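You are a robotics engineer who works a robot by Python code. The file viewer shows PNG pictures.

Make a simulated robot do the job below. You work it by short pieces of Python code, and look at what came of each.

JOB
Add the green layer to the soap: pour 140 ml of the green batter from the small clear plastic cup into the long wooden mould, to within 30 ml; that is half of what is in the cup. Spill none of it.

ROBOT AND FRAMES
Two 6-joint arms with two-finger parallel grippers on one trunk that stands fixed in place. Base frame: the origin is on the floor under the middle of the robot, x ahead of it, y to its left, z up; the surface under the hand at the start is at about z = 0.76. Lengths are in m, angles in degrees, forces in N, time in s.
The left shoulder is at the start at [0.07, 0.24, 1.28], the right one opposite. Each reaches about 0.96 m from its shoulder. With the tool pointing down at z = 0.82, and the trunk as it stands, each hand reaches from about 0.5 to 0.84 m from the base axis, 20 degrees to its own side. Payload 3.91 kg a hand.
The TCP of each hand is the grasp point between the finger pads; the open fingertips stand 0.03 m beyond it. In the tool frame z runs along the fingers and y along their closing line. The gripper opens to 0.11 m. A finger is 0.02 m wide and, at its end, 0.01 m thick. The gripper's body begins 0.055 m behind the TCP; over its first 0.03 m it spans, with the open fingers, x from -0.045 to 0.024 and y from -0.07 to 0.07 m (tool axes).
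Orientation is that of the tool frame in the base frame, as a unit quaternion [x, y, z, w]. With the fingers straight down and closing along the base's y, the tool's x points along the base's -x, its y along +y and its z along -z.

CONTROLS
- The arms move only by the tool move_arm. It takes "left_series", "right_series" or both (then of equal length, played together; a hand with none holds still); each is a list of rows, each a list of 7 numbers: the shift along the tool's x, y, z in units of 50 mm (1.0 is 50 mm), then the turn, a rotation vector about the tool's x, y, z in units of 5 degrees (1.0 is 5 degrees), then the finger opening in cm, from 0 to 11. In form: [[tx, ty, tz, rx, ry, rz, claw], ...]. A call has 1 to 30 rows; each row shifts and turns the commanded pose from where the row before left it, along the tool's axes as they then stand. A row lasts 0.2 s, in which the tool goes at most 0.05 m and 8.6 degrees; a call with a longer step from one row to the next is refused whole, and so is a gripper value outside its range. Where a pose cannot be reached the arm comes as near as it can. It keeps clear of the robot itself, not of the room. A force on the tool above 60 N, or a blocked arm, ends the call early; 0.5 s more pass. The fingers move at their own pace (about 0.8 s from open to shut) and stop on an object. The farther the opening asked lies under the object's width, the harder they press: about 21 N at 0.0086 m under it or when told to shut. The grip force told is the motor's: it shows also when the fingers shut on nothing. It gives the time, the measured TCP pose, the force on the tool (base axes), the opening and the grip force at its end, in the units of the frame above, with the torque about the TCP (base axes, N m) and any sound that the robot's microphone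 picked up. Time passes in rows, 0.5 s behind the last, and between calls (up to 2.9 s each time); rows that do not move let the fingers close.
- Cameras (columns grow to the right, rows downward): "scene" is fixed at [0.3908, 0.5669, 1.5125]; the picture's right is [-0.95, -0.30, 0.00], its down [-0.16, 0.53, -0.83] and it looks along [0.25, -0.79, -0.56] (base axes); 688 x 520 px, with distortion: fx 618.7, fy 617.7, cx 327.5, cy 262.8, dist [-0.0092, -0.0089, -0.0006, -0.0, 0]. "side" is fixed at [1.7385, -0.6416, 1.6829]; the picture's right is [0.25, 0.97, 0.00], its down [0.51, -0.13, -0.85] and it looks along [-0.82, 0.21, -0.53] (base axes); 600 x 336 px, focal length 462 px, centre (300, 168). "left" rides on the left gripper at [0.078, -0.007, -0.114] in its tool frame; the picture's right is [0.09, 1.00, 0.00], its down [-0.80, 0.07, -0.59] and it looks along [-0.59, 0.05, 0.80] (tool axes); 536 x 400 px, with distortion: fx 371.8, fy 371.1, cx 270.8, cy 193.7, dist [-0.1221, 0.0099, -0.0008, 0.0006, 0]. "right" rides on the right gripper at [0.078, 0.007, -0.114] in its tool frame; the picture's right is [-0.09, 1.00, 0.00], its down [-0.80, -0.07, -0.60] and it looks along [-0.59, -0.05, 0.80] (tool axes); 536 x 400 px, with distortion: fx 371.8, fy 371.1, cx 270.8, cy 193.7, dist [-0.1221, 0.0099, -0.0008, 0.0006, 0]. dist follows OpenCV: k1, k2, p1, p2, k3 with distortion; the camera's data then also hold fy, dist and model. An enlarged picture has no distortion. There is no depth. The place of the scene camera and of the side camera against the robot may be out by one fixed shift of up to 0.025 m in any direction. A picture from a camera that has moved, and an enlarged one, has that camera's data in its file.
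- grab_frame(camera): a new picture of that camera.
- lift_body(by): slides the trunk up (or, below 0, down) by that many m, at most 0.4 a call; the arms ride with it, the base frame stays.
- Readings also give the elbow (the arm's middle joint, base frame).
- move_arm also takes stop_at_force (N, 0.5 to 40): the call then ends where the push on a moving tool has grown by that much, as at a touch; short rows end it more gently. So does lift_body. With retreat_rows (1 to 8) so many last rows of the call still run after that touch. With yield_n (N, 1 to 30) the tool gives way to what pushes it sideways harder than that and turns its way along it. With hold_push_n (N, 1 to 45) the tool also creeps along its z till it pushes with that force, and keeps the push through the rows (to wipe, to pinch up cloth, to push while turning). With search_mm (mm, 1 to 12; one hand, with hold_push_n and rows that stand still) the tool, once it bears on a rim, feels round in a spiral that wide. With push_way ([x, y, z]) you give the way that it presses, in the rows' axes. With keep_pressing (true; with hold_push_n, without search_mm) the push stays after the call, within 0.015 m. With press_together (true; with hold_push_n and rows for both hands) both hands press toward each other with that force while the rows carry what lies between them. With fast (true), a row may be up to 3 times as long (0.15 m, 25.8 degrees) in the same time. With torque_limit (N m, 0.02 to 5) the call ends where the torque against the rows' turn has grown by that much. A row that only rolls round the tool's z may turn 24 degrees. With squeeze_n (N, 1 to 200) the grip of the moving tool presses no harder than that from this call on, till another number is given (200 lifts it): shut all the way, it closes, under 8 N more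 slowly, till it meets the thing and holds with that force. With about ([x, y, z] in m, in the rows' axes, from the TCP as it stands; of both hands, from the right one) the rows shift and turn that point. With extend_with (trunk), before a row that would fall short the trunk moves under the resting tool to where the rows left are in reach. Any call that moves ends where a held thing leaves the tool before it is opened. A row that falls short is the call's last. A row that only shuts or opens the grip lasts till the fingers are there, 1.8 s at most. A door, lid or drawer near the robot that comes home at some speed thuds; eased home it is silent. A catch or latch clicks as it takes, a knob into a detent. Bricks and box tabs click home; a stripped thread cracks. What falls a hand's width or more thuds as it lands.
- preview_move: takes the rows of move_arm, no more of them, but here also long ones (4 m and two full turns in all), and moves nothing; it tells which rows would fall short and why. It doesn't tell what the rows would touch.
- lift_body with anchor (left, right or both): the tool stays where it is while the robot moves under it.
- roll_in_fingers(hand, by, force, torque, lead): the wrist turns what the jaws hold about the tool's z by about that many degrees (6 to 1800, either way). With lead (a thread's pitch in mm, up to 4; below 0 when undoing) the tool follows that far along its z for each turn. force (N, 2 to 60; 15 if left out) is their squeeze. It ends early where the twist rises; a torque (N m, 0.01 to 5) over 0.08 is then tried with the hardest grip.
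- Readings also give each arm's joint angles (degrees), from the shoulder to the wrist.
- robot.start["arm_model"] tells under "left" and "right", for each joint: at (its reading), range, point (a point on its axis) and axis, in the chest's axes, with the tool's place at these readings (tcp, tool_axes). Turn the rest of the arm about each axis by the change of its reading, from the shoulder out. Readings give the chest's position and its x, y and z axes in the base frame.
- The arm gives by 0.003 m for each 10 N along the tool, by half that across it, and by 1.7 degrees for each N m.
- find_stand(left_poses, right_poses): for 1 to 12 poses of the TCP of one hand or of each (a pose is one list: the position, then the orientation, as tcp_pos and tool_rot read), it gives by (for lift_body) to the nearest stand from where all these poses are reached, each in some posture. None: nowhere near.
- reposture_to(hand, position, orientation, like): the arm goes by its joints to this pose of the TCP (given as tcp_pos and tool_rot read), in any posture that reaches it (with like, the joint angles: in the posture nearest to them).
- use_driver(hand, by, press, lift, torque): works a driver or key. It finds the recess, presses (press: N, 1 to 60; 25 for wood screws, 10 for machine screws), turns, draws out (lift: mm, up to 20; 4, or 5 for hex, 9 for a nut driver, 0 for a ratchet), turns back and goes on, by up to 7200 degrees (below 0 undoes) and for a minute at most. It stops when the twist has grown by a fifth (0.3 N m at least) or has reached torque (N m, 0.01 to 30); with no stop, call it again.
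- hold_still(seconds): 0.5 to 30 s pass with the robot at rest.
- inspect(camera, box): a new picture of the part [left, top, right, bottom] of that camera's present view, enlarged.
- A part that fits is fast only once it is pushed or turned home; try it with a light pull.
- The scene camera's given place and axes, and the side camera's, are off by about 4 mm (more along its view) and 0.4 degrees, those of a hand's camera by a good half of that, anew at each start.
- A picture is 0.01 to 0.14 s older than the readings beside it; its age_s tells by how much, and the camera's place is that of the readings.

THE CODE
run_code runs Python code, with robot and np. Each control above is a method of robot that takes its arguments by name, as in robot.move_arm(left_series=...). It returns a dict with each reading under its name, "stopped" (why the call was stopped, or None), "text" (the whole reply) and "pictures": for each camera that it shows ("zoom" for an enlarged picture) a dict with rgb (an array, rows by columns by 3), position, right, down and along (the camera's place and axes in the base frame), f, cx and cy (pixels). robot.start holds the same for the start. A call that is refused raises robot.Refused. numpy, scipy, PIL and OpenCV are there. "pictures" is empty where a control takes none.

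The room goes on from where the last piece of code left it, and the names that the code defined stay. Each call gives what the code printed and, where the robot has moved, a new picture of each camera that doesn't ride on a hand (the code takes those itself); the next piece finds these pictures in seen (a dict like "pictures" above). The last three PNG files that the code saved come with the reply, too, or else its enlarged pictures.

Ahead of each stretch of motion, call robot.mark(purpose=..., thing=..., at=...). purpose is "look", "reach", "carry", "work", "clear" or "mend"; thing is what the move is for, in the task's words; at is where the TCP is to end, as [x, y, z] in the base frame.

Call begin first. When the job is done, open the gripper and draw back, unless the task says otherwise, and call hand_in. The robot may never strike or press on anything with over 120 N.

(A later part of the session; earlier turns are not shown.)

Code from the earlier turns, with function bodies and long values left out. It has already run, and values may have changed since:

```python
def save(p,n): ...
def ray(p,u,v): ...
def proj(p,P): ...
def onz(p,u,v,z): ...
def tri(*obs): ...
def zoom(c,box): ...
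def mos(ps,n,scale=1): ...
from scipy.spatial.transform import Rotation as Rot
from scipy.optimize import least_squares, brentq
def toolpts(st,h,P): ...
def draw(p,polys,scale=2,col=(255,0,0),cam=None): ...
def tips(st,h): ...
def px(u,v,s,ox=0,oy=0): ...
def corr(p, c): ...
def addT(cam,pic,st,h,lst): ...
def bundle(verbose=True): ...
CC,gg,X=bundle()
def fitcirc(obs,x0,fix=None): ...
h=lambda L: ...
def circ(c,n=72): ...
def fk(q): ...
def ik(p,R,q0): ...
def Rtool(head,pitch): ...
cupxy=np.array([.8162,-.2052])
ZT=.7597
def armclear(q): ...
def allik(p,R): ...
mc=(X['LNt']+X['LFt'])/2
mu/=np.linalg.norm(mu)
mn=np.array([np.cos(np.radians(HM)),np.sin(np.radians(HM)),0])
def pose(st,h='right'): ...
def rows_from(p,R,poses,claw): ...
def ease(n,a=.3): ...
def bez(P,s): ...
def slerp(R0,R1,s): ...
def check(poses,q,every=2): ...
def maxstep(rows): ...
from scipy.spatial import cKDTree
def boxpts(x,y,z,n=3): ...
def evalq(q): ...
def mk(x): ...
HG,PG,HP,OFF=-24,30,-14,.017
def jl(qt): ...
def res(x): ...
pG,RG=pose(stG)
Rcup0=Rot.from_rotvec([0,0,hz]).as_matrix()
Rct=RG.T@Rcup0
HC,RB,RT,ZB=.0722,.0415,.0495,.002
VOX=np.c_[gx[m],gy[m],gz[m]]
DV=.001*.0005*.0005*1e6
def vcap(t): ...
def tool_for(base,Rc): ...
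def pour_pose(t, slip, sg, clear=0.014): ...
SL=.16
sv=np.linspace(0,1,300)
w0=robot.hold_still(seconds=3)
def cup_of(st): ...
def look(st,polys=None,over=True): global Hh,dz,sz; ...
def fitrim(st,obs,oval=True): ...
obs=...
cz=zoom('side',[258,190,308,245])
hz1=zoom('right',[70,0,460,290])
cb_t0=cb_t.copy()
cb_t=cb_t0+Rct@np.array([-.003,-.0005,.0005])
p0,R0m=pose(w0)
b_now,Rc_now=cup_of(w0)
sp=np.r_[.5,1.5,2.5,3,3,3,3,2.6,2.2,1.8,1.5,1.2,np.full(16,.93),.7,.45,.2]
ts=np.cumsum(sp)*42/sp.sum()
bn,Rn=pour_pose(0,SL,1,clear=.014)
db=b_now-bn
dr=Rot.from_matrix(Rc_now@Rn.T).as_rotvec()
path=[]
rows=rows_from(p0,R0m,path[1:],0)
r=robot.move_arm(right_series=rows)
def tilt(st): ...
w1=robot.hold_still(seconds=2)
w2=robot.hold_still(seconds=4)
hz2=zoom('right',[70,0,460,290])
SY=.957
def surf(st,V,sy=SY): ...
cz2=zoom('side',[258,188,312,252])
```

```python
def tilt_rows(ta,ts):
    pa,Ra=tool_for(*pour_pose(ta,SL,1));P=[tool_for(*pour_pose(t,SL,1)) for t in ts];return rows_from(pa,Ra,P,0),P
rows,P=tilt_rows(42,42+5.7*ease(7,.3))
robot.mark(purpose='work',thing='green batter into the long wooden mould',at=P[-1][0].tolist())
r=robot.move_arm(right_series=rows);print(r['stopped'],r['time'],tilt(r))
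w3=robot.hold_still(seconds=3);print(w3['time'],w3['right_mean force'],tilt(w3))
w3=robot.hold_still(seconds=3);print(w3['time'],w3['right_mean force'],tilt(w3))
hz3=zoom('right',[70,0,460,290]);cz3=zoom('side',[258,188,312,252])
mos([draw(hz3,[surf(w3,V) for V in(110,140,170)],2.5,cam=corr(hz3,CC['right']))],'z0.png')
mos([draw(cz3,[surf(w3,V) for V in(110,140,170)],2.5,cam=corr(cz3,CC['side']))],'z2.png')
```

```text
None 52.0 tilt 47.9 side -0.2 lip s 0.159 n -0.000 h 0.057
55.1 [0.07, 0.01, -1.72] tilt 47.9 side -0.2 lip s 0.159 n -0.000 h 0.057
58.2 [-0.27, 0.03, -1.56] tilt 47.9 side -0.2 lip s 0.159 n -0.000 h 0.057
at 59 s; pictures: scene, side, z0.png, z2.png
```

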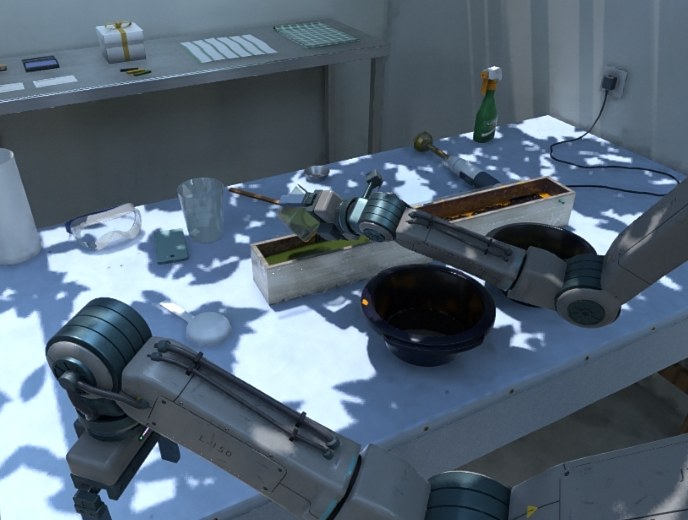

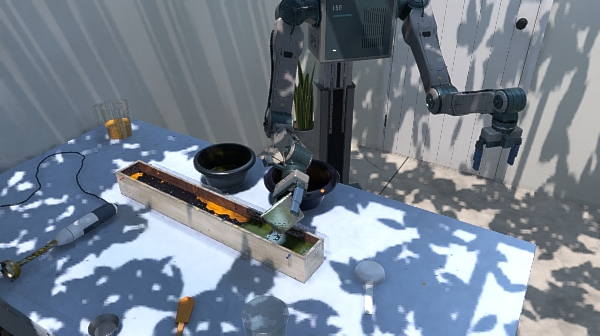

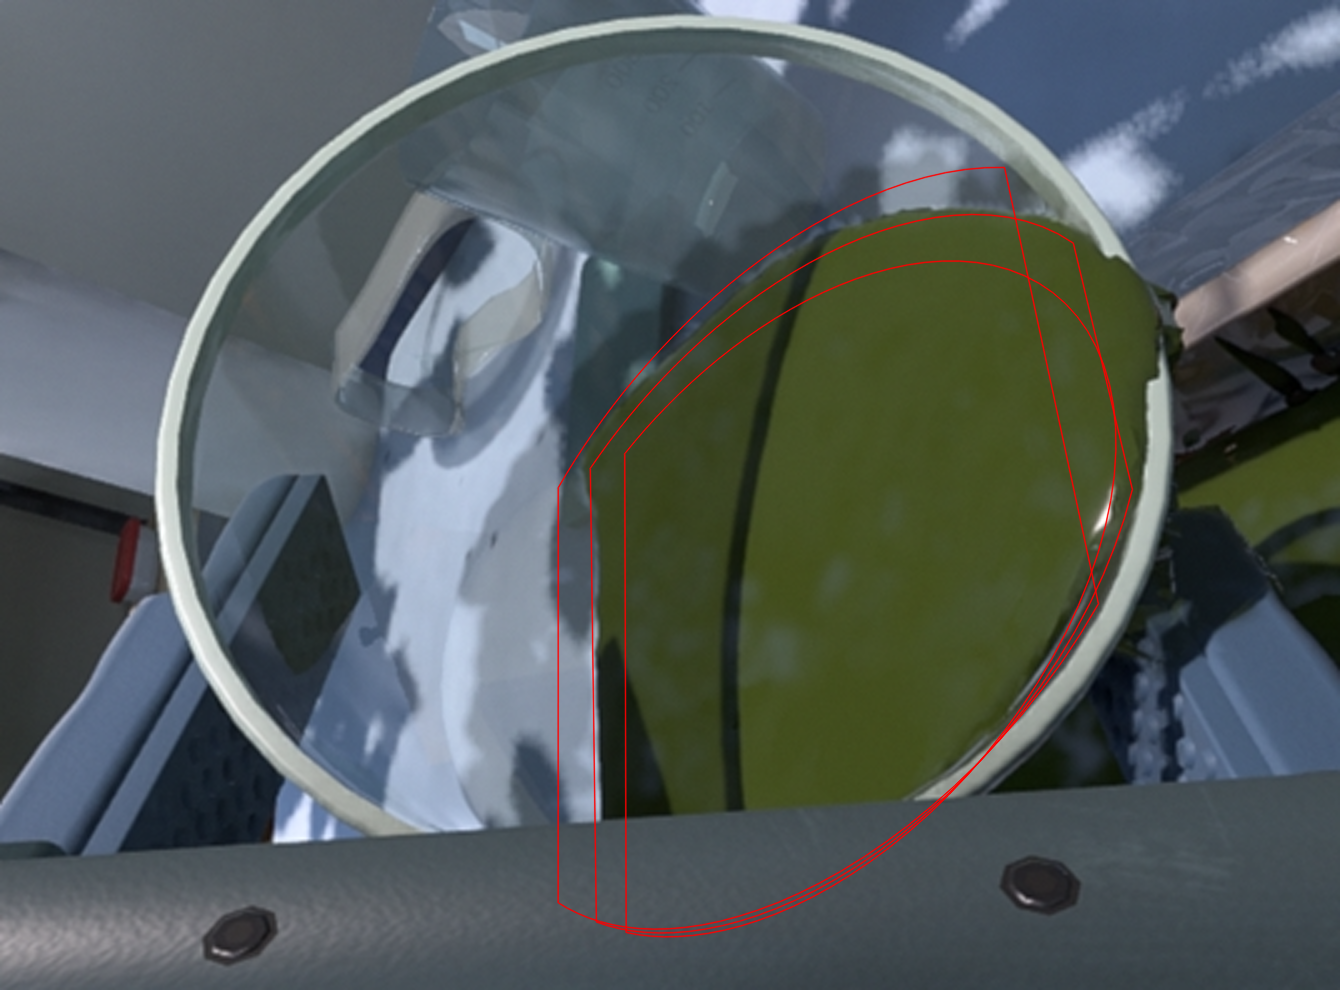

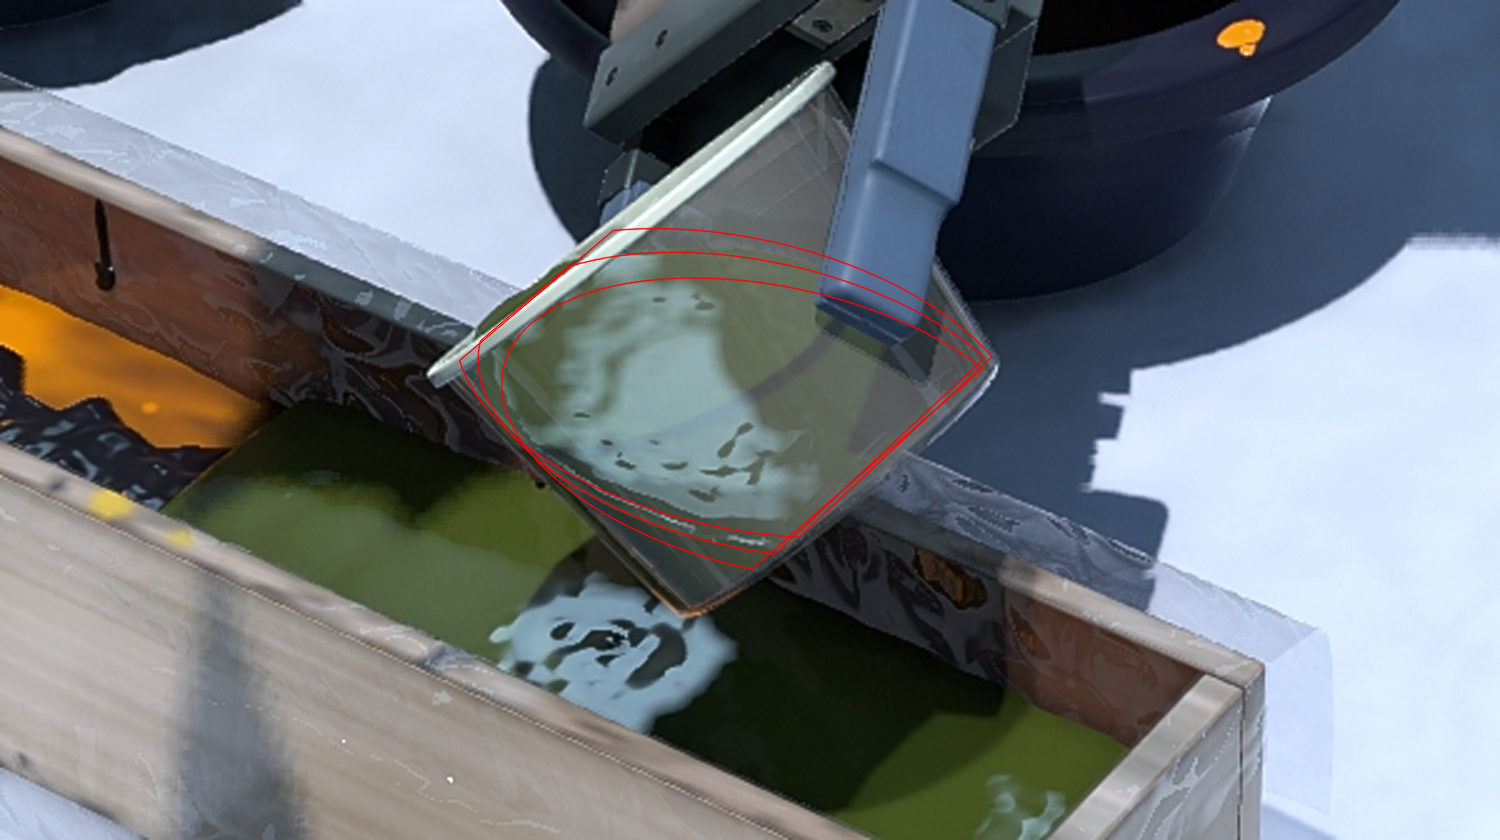

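```python
w4=robot.hold_still(seconds=3);print(w4['time'],w4['right_mean force'])
pa,Ra=tool_for(*pour_pose(47.7,SL,1));P=[]
for e in ease(15,.4):
    b,Rc=pour_pose(47.7*(1-e),SL,1,clear=.014+.006*e);P.append(tool_for(b,Rc))
robot.mark(purpose='work',thing='small clear plastic cup',at=P[-1][0].tolist())
r=robot.move_arm(right_series=rows_from(pa,Ra,P,0));print(r['stopped'],r['time'],tilt(r))
w5=robot.hold_still(seconds=5);print(w5['time'],w5['right_mean force'],w5['right_grip_width'],tilt(w5))
hz4=zoom('right',[70,0,460,290]);cz4=zoom('side',[258,188,312,252]);sz=zoom('scene',[240,185,400,305])
mos([draw(hz4,[surf(w5,V) for V in(110,140,170)],2.5,cam=corr(hz4,CC['right']))],'z0.png')
mos([sz],'z1.png',2)
mos([draw(cz4,[surf(w5,V) for V in(110,170)],2.5,cam=corr(cz4,CC['side']))],'z2.png')
```

```text
64.7 [-0.26, -0.07, -1.53]
None 68.3 tilt 0.1 side 0.0 lip s 0.157 n 0.001 h 0.093
73.4 [0.05, -0.01, -1.43] 0.0929 tilt 0.2 side -0.1 lip s 0.157 n 0.001 h 0.093
at 73 s; pictures: scene, side, z0.png, z1.png, z2.png
```

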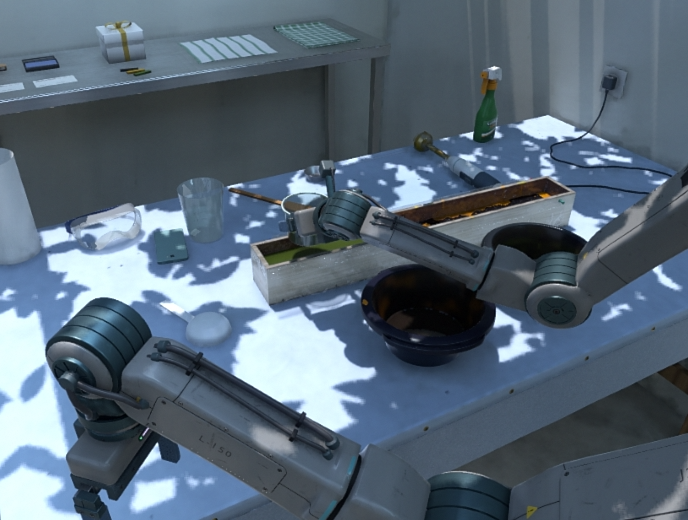

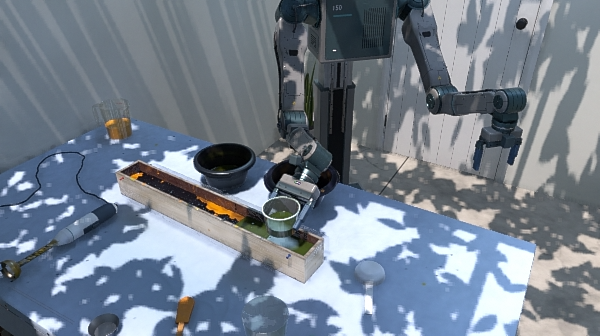

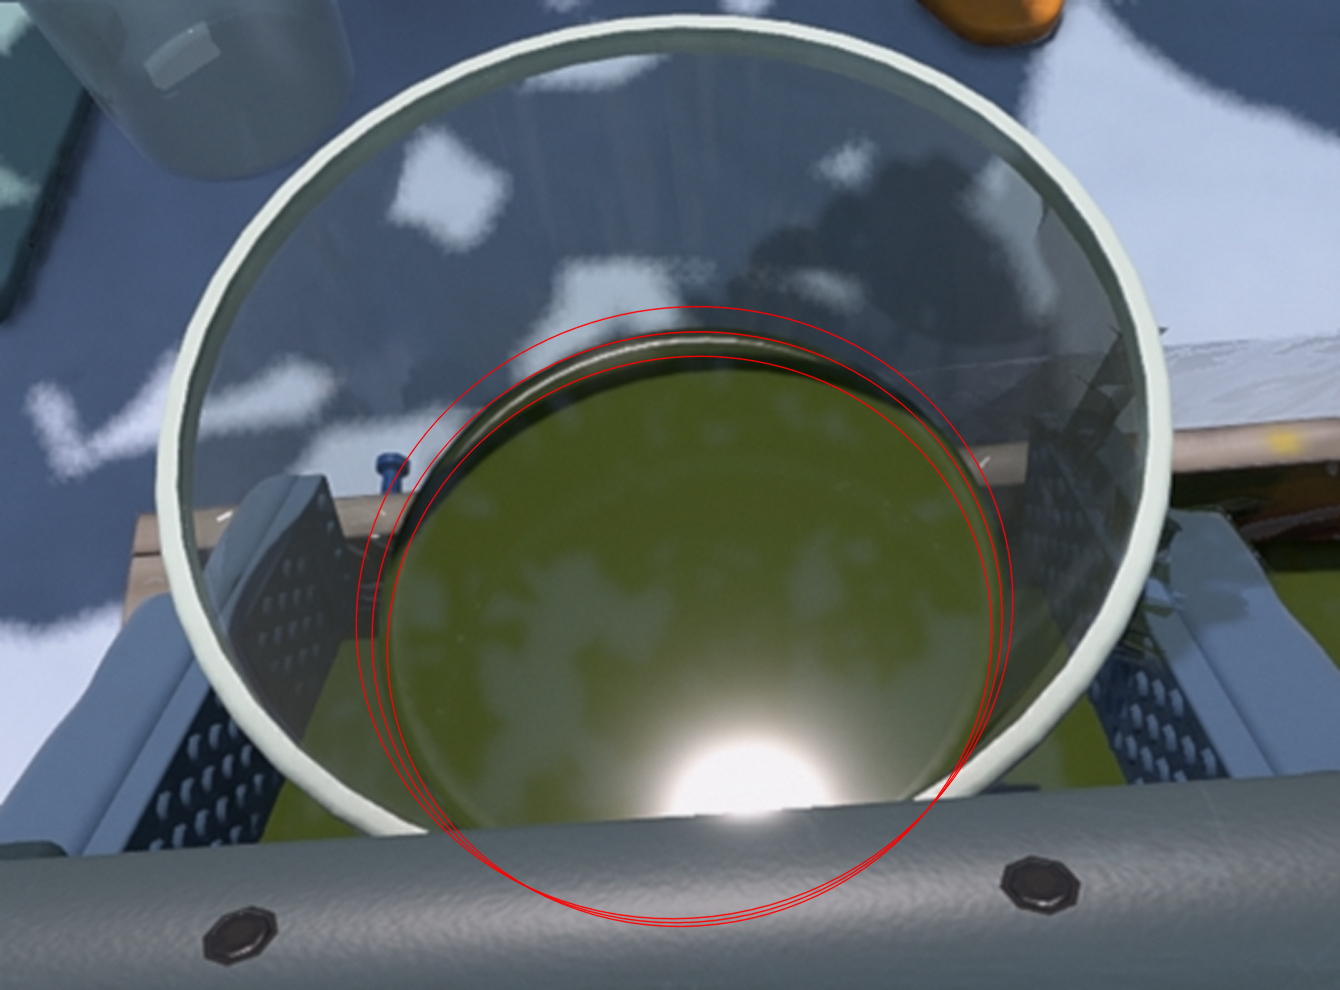

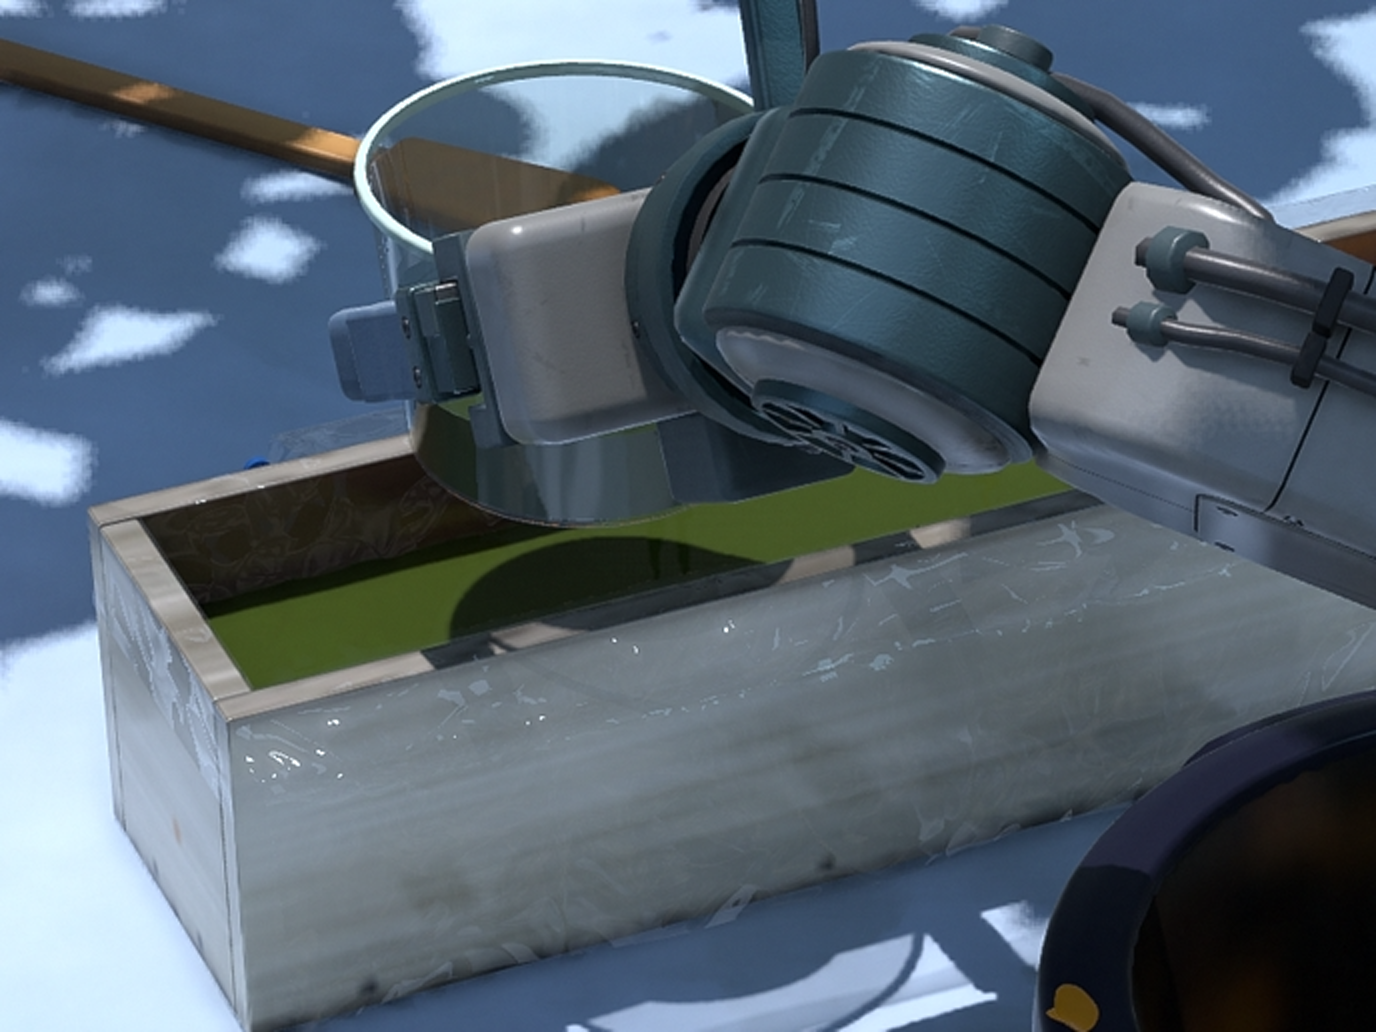

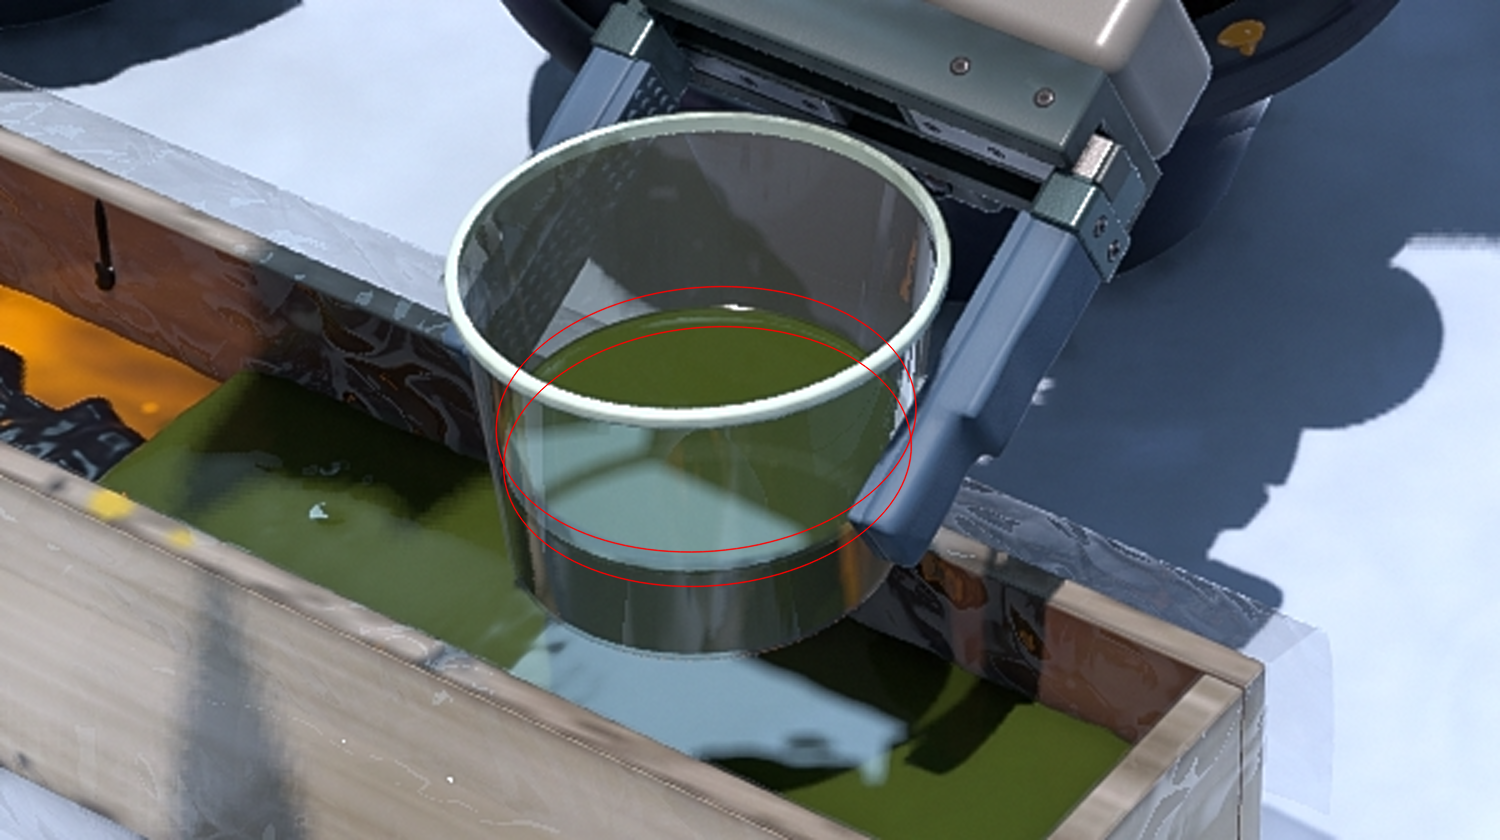

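```python
p0,R0m=pose(w5);b1,Rc1=cup_of(w5)
b0=np.r_[cupxy+[-.005,0],ZT+.006]
ctrl=[b1,b1+[.012,.09,.02],b0+[-.010,-.01,.145],b0+[-.004,0,.095],b0]
Bz=np.array([bez(ctrl,s) for s in sv]);dl=np.r_[0,np.cumsum(np.linalg.norm(np.diff(Bz,axis=0),axis=1))]
path=[]
for e in ease(21,.4):
    s=np.interp(e*dl[-1],dl,sv);b=bez(ctrl,s);f=np.clip(e/.85,0,1);f=f*f*(3-2*f)
    path.append(tool_for(b,slerp(Rc1,Rcup0,f)))
rows=rows_from(p0,R0m,path,0)
check(path,np.array(w5['right_joint angles']),7)
pv=robot.preview_move(right_series=rows)['text'];print(pv)
if pv.startswith('every row'):
    robot.mark(purpose='carry',thing='small clear plastic cup',at=(path[-1][0]-[0,0,.006]).tolist())
    r=robot.move_arm(right_series=rows);print(r['stopped'],r['right_tcp_pos'],r['right_wrist_force'],cup_of(r)[0])
    if r['stopped'] is None:
        p,R=pose(r);gap=p[2]-pG[2]+.002
        r=robot.move_arm(right_series=rows_from(p,R,[(p-[0,0,gap*k/6],R) for k in range(1,7)],0),stop_at_force=2);print(r['text'])
s2=zoom('scene',[170,260,330,380]);d2=zoom('side',[325,200,405,290])
mos([s2],'z1.png',2);mos([d2],'z2.png',2)
```

```text
6 [ 0.773 -0.359  0.927] [  32.    1.    0.   74.  -42.  -63. -131.] dq 1.9 e 0.0 clr 0.101
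13 [ 0.794 -0.206  0.881] [  30.  -11.    0.   69.  -43.  -48. -141.] dq 3.3 e 0.0 clr 0.107
20 [ 0.798 -0.199  0.809] [  30.  -10.    0.   57.  -51.  -39. -129.] dq 0.0 e 0.0 clr 0.073
every row is in reach
None [0.7974, -0.1984, 0.8078] [0.2, 0.3, -1.6] [ 0.8103 -0.2051  0.7642]
time: 80.8
left_tcp_pos: [0.725, 0.2399, 0.9664]
left_tool_rot: [0.0, 1.0, -0.001, 0.0]
left_wrist_force: [-0.4, -0.3, 0.7]
left_wrist_torque: [0.0, -0.01, 0.01]
left_grip_width: 0.1098
left_grasp_force: 0.1
left_joint angles: [48.0, 0.0, 0.0, 67.9, -0.1, -115.7, 0.0]
left_elbow: [0.3881, 0.2413, 1.0199]
right_tcp_pos: [0.7963, -0.1988, 0.803]
right_tool_rot: [0.848, -0.177, 0.488, 0.106]
right_wrist_force: [-0.2, 0.5, 0.4]
right_wrist_torque: [0.03, 0.0, 0.04]
right_grip_width: 0.0929
right_grasp_force: 11.6
right_joint angles: [29.5, -10.0, 0.0, 57.4, -51.3, -39.0, -129.1]
right_elbow: [0.2849, -0.1707, 0.9397]
right joints allow a turn about the tool's z of: [300.0, -40.0]
trunk travel left (down, up): [-0.775, 0.165]
chest position: [0.004, 0.0009, 1.2792]
chest axes: [[1.0, 0.0, -0.0038], [0.0, 1.0, -0.0003], [0.0038, 0.0003, 1.0]]
stopped in row 6 (right hand): the force on the tool changed by as much as was asked; the commanded pose now lies on the row's line, as far along as the tool got
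at 81 s; pictures: scene, side, z1.png, z2.png
```

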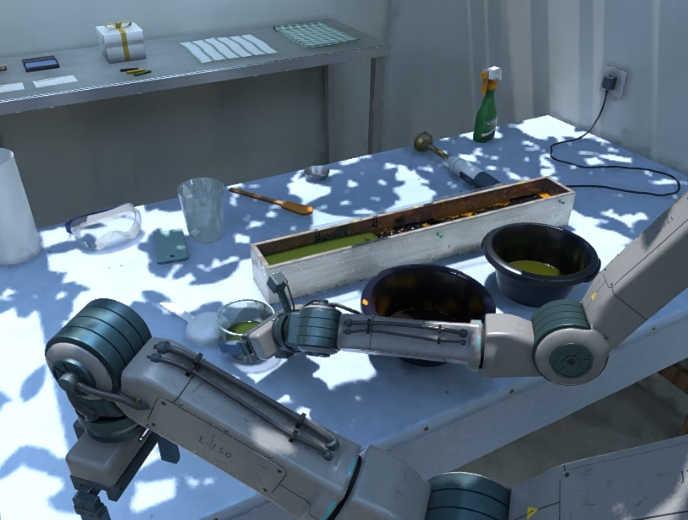

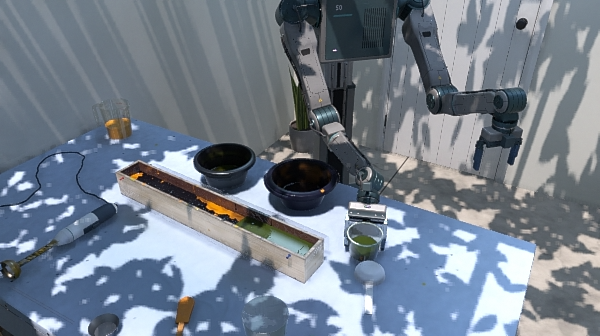

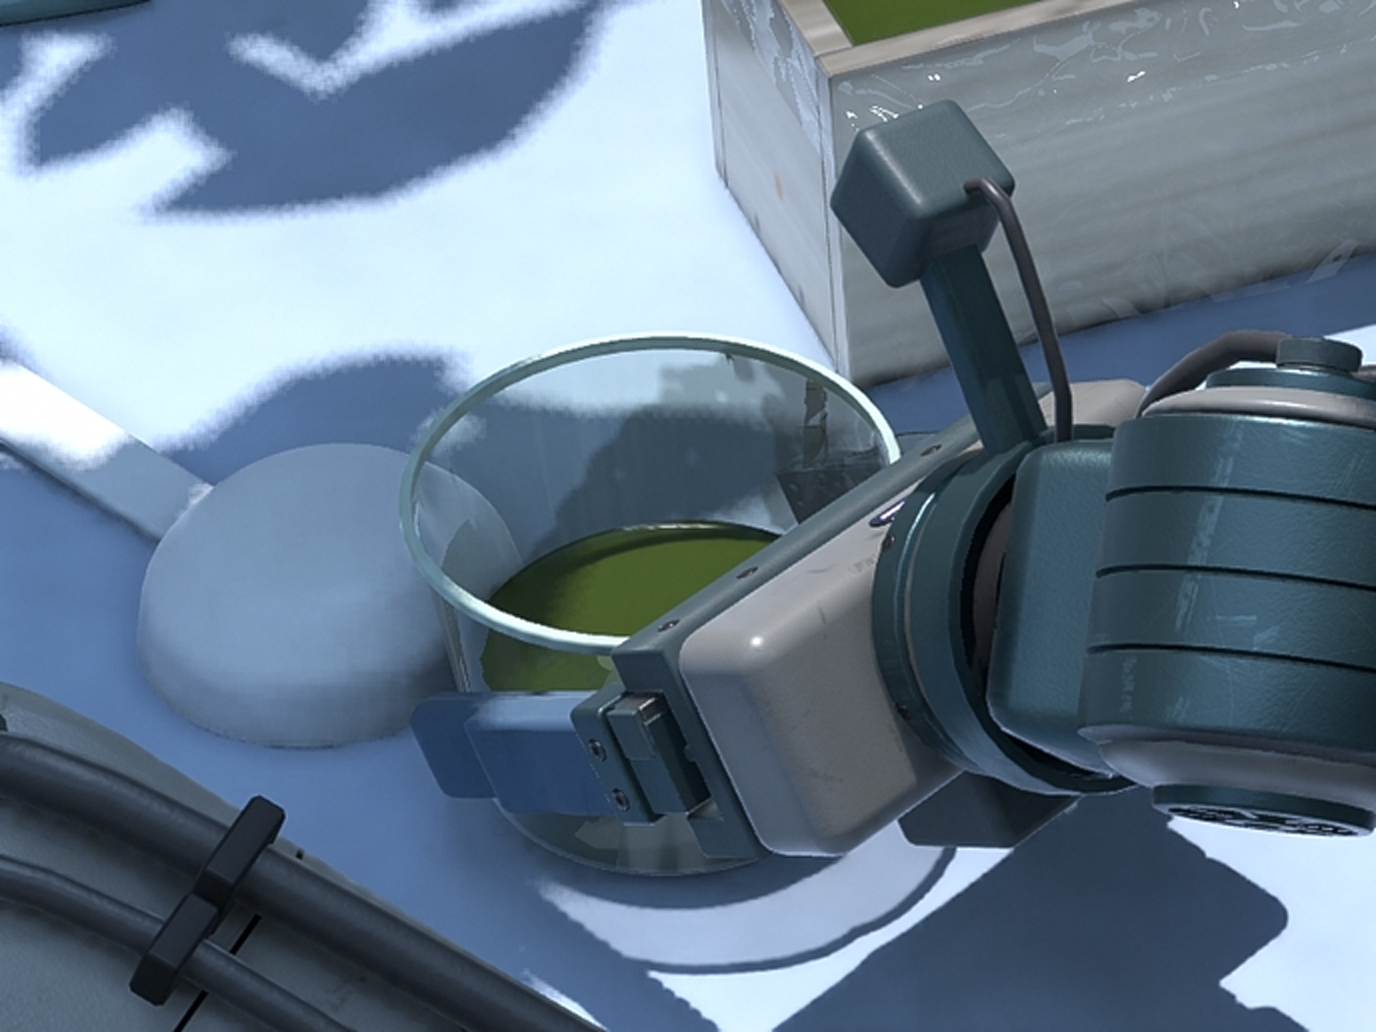

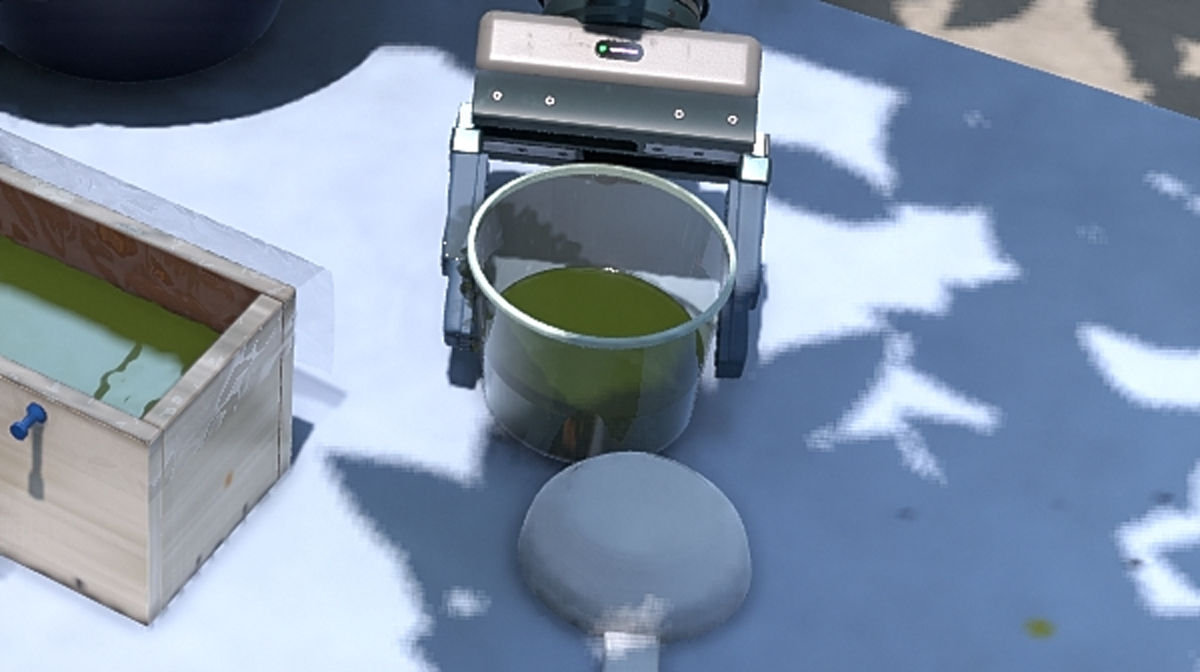

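```python
p0,R0m=pose(r);ax2=p0+OFF*R0m[:,2]
Rend=Rtool(-12,30);pre2=ax2-(OFF+.075)*Rend[:,2];pend=np.array([.685,-.215,.955])
ctrl=[p0,p0-.06*R0m[:,2],pre2+[-.03,.005,.005],pend]
Bz=np.array([bez(ctrl,s) for s in sv]);dl=np.r_[0,np.cumsum(np.linalg.norm(np.diff(Bz,axis=0),axis=1))]
path=[];cb=cup_of(r)[0]
FP=np.vstack([boxpts((-.01,.01),(s*.055,s*.056),(-.05,.03),12) for s in(1,-1)])
for e in ease(13,.4):
    s=np.interp(e*dl[-1],dl,sv);f=np.clip(e*dl[-1]/.085,0,1);f=f*f*(3-2*f);p,R=bez(ctrl,s),slerp(R0m,Rend,f);path.append((p,R))
cup_pts=np.vstack([circ([cb[0],cb[1],ZT+z,.0427+.108*z],90) for z in np.linspace(0,.07,15)]+[circ([cb[0],cb[1],ZT+.07,.053],90)]);ct=cKDTree(cup_pts)
clr=[ct.query(p+FP@R.T)[0].min() for p,R in path];print(np.round(clr,3))
check(path,np.array(r['right_joint angles']),2)
rows=[[0,0,0,0,0,0,11]]+rows_from(p0,R0m,path,11)
pv=robot.preview_move(right_series=rows)['text'];print(pv)
if pv.startswith('every row') and min(clr)>.004:
    robot.mark(purpose='clear',thing='small clear plastic cup',at=pend.tolist())
    r=robot.move_arm(right_series=rows);print(r['stopped'],r['right_tcp_pos'],r['right_grip_width'])
    fS=zoom('scene',[203,290,283,370]);fD=zoom('side',[340,218,394,270]);fM=zoom('side',[215,185,415,305]);fM2=zoom('scene',[190,205,400,375])
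    mos([fS],'z0.png',2);mos([fD],'z1.png',2);mos([fM,fM2],'z2.png',1.5)
```

```text
[0.006 0.007 0.007 0.007 0.011 0.03  0.044 0.061 0.08  0.097 0.107 0.112
 0.112]
1 [ 0.792 -0.197  0.806] [  29.  -10.    0.   58.  -51.  -39. -129.] dq 1.6 e 0.0 clr 0.071
3 [ 0.765 -0.189  0.822] [  24.  -11.    0.   69.  -42.  -39. -142.] dq 8.9 e 0.0 clr 0.074
5 [ 0.726 -0.188  0.853] [  17.  -11.    0.   84.  -27.  -43. -161.] dq 6.8 e 0.0 clr 0.084
7 [ 0.7   -0.198  0.897] [  15.  -11.    0.   94.  -24.  -50. -166.] dq 4.9 e 0.0 clr 0.099
9 [ 0.688 -0.21   0.938] [  15.  -10.    0.  101.  -21.  -56. -169.] dq 3.0 e 0.0 clr 0.13
11 [ 0.685 -0.215  0.954] [  16.  -10.    0.  103.  -20.  -59. -170.] dq 0.8 e 0.0 clr 0.136
every row is in reach
None [0.6829, -0.2148, 0.9547] 0.1099
at 84 s; pictures: scene, side, z0.png, z1.png, z2.png
```

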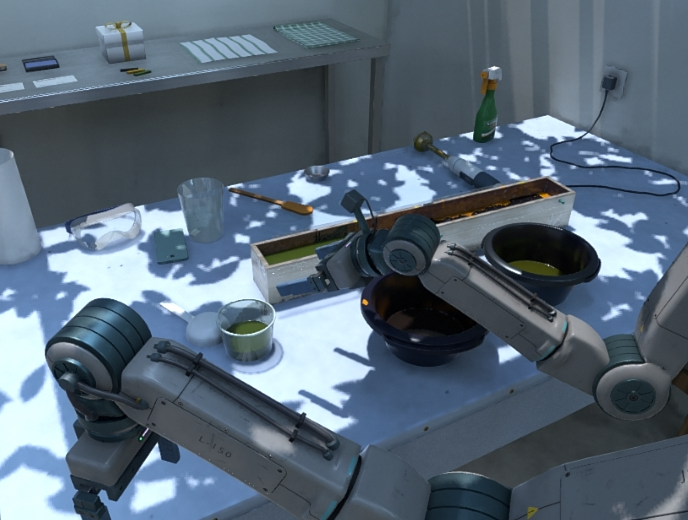

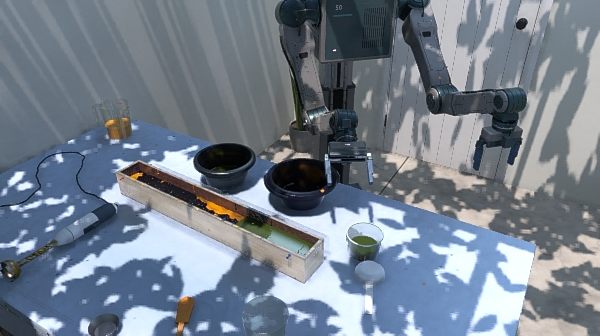

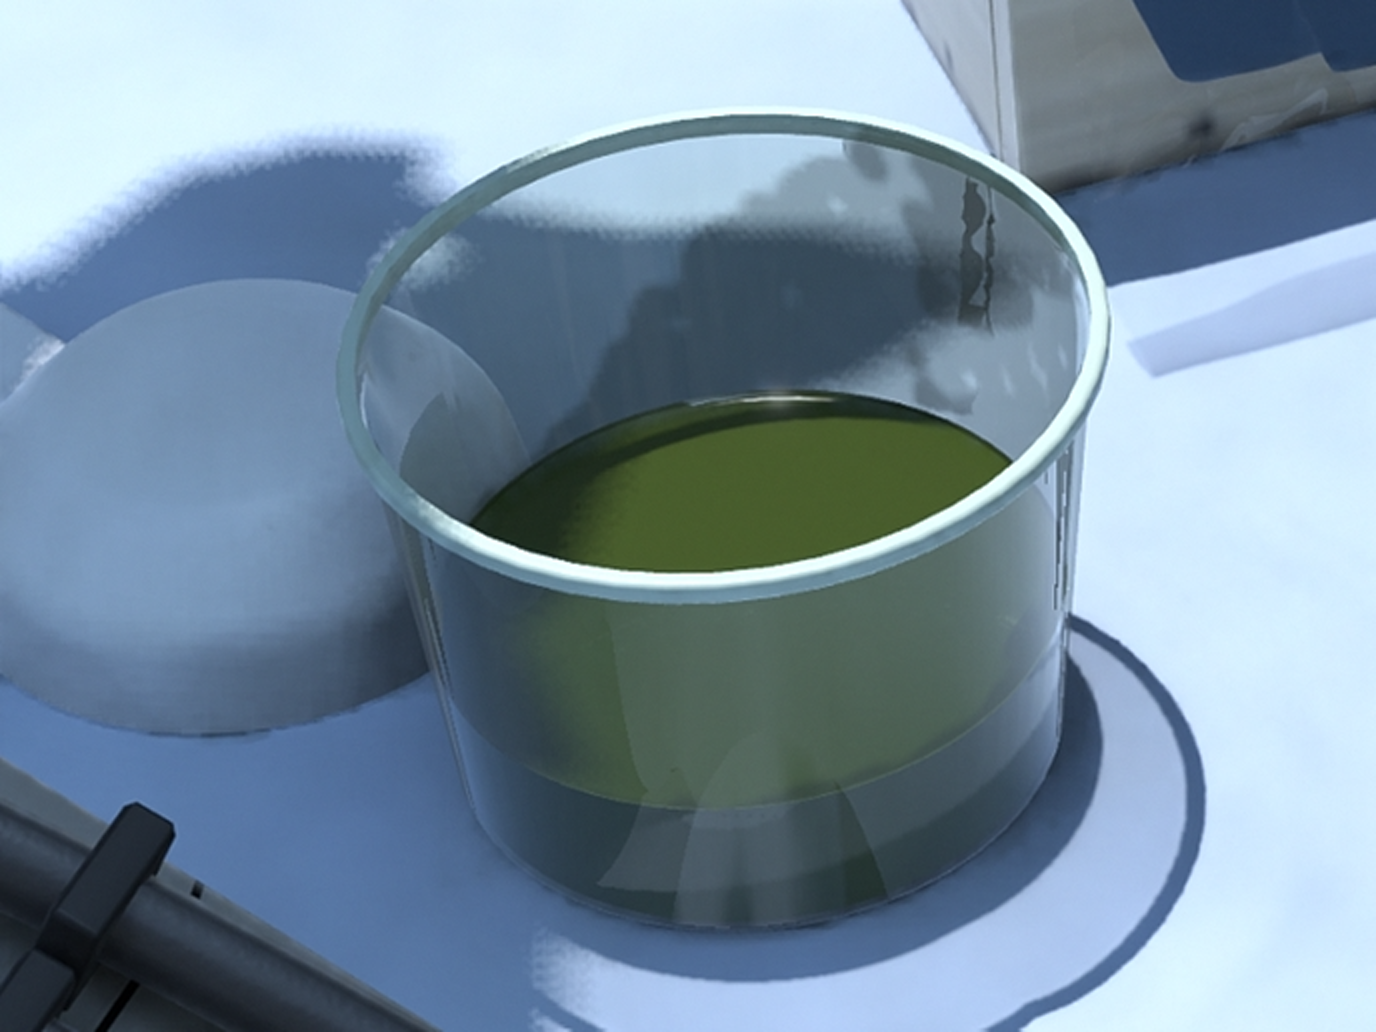

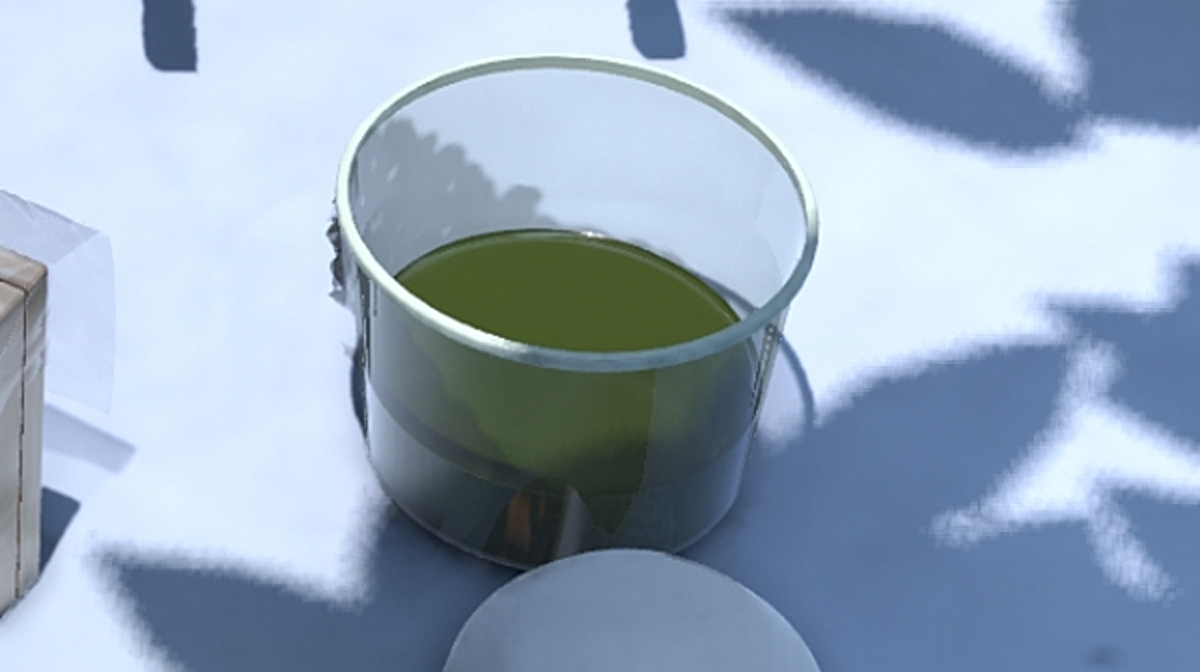

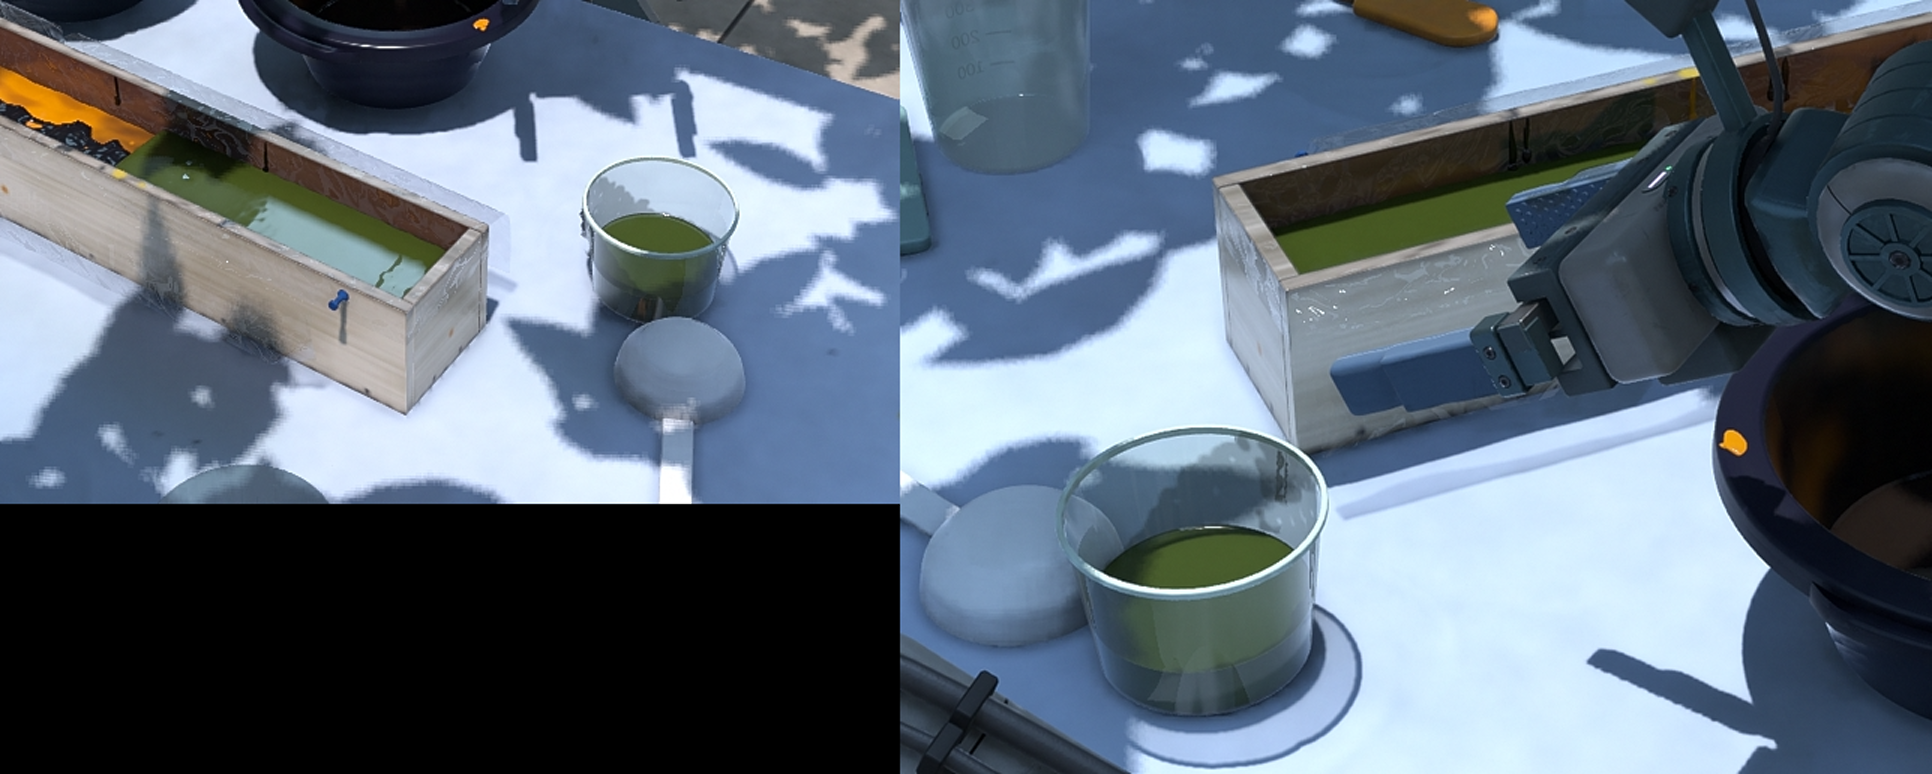

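```python
fSc=corr(fS,CC['scene']);fDc=corr(fD,CC['side'])
l2,e=fitcirc([(fSc,h([(472,523),(560,446),(690,402),(790,390),(900,405),(1010,460),(720,809),(560,782),(900,777)])),(fDc,h([(397,274),(450,243),(540,229),(650,253),(738,320),(590,495)]))],[.81,-.2,.79,.045])
V=(VOX[:,2]<l2[2]-ZT).sum()*DV;print(l2,e,'left',V,'poured',281.65-V,'cup moved',np.linalg.norm(l2[:2]-cupxy))
```

```text
[ 0.8093 -0.2073  0.7851  0.045 ] 0.0005620550656703193 left 135.51925 poured 146.13074999999998 cup moved 0.007176231788432846
at 84 s; pictures: none, as the robot has not moved
```

Request:
hand_in()

```text
Handed in.
```

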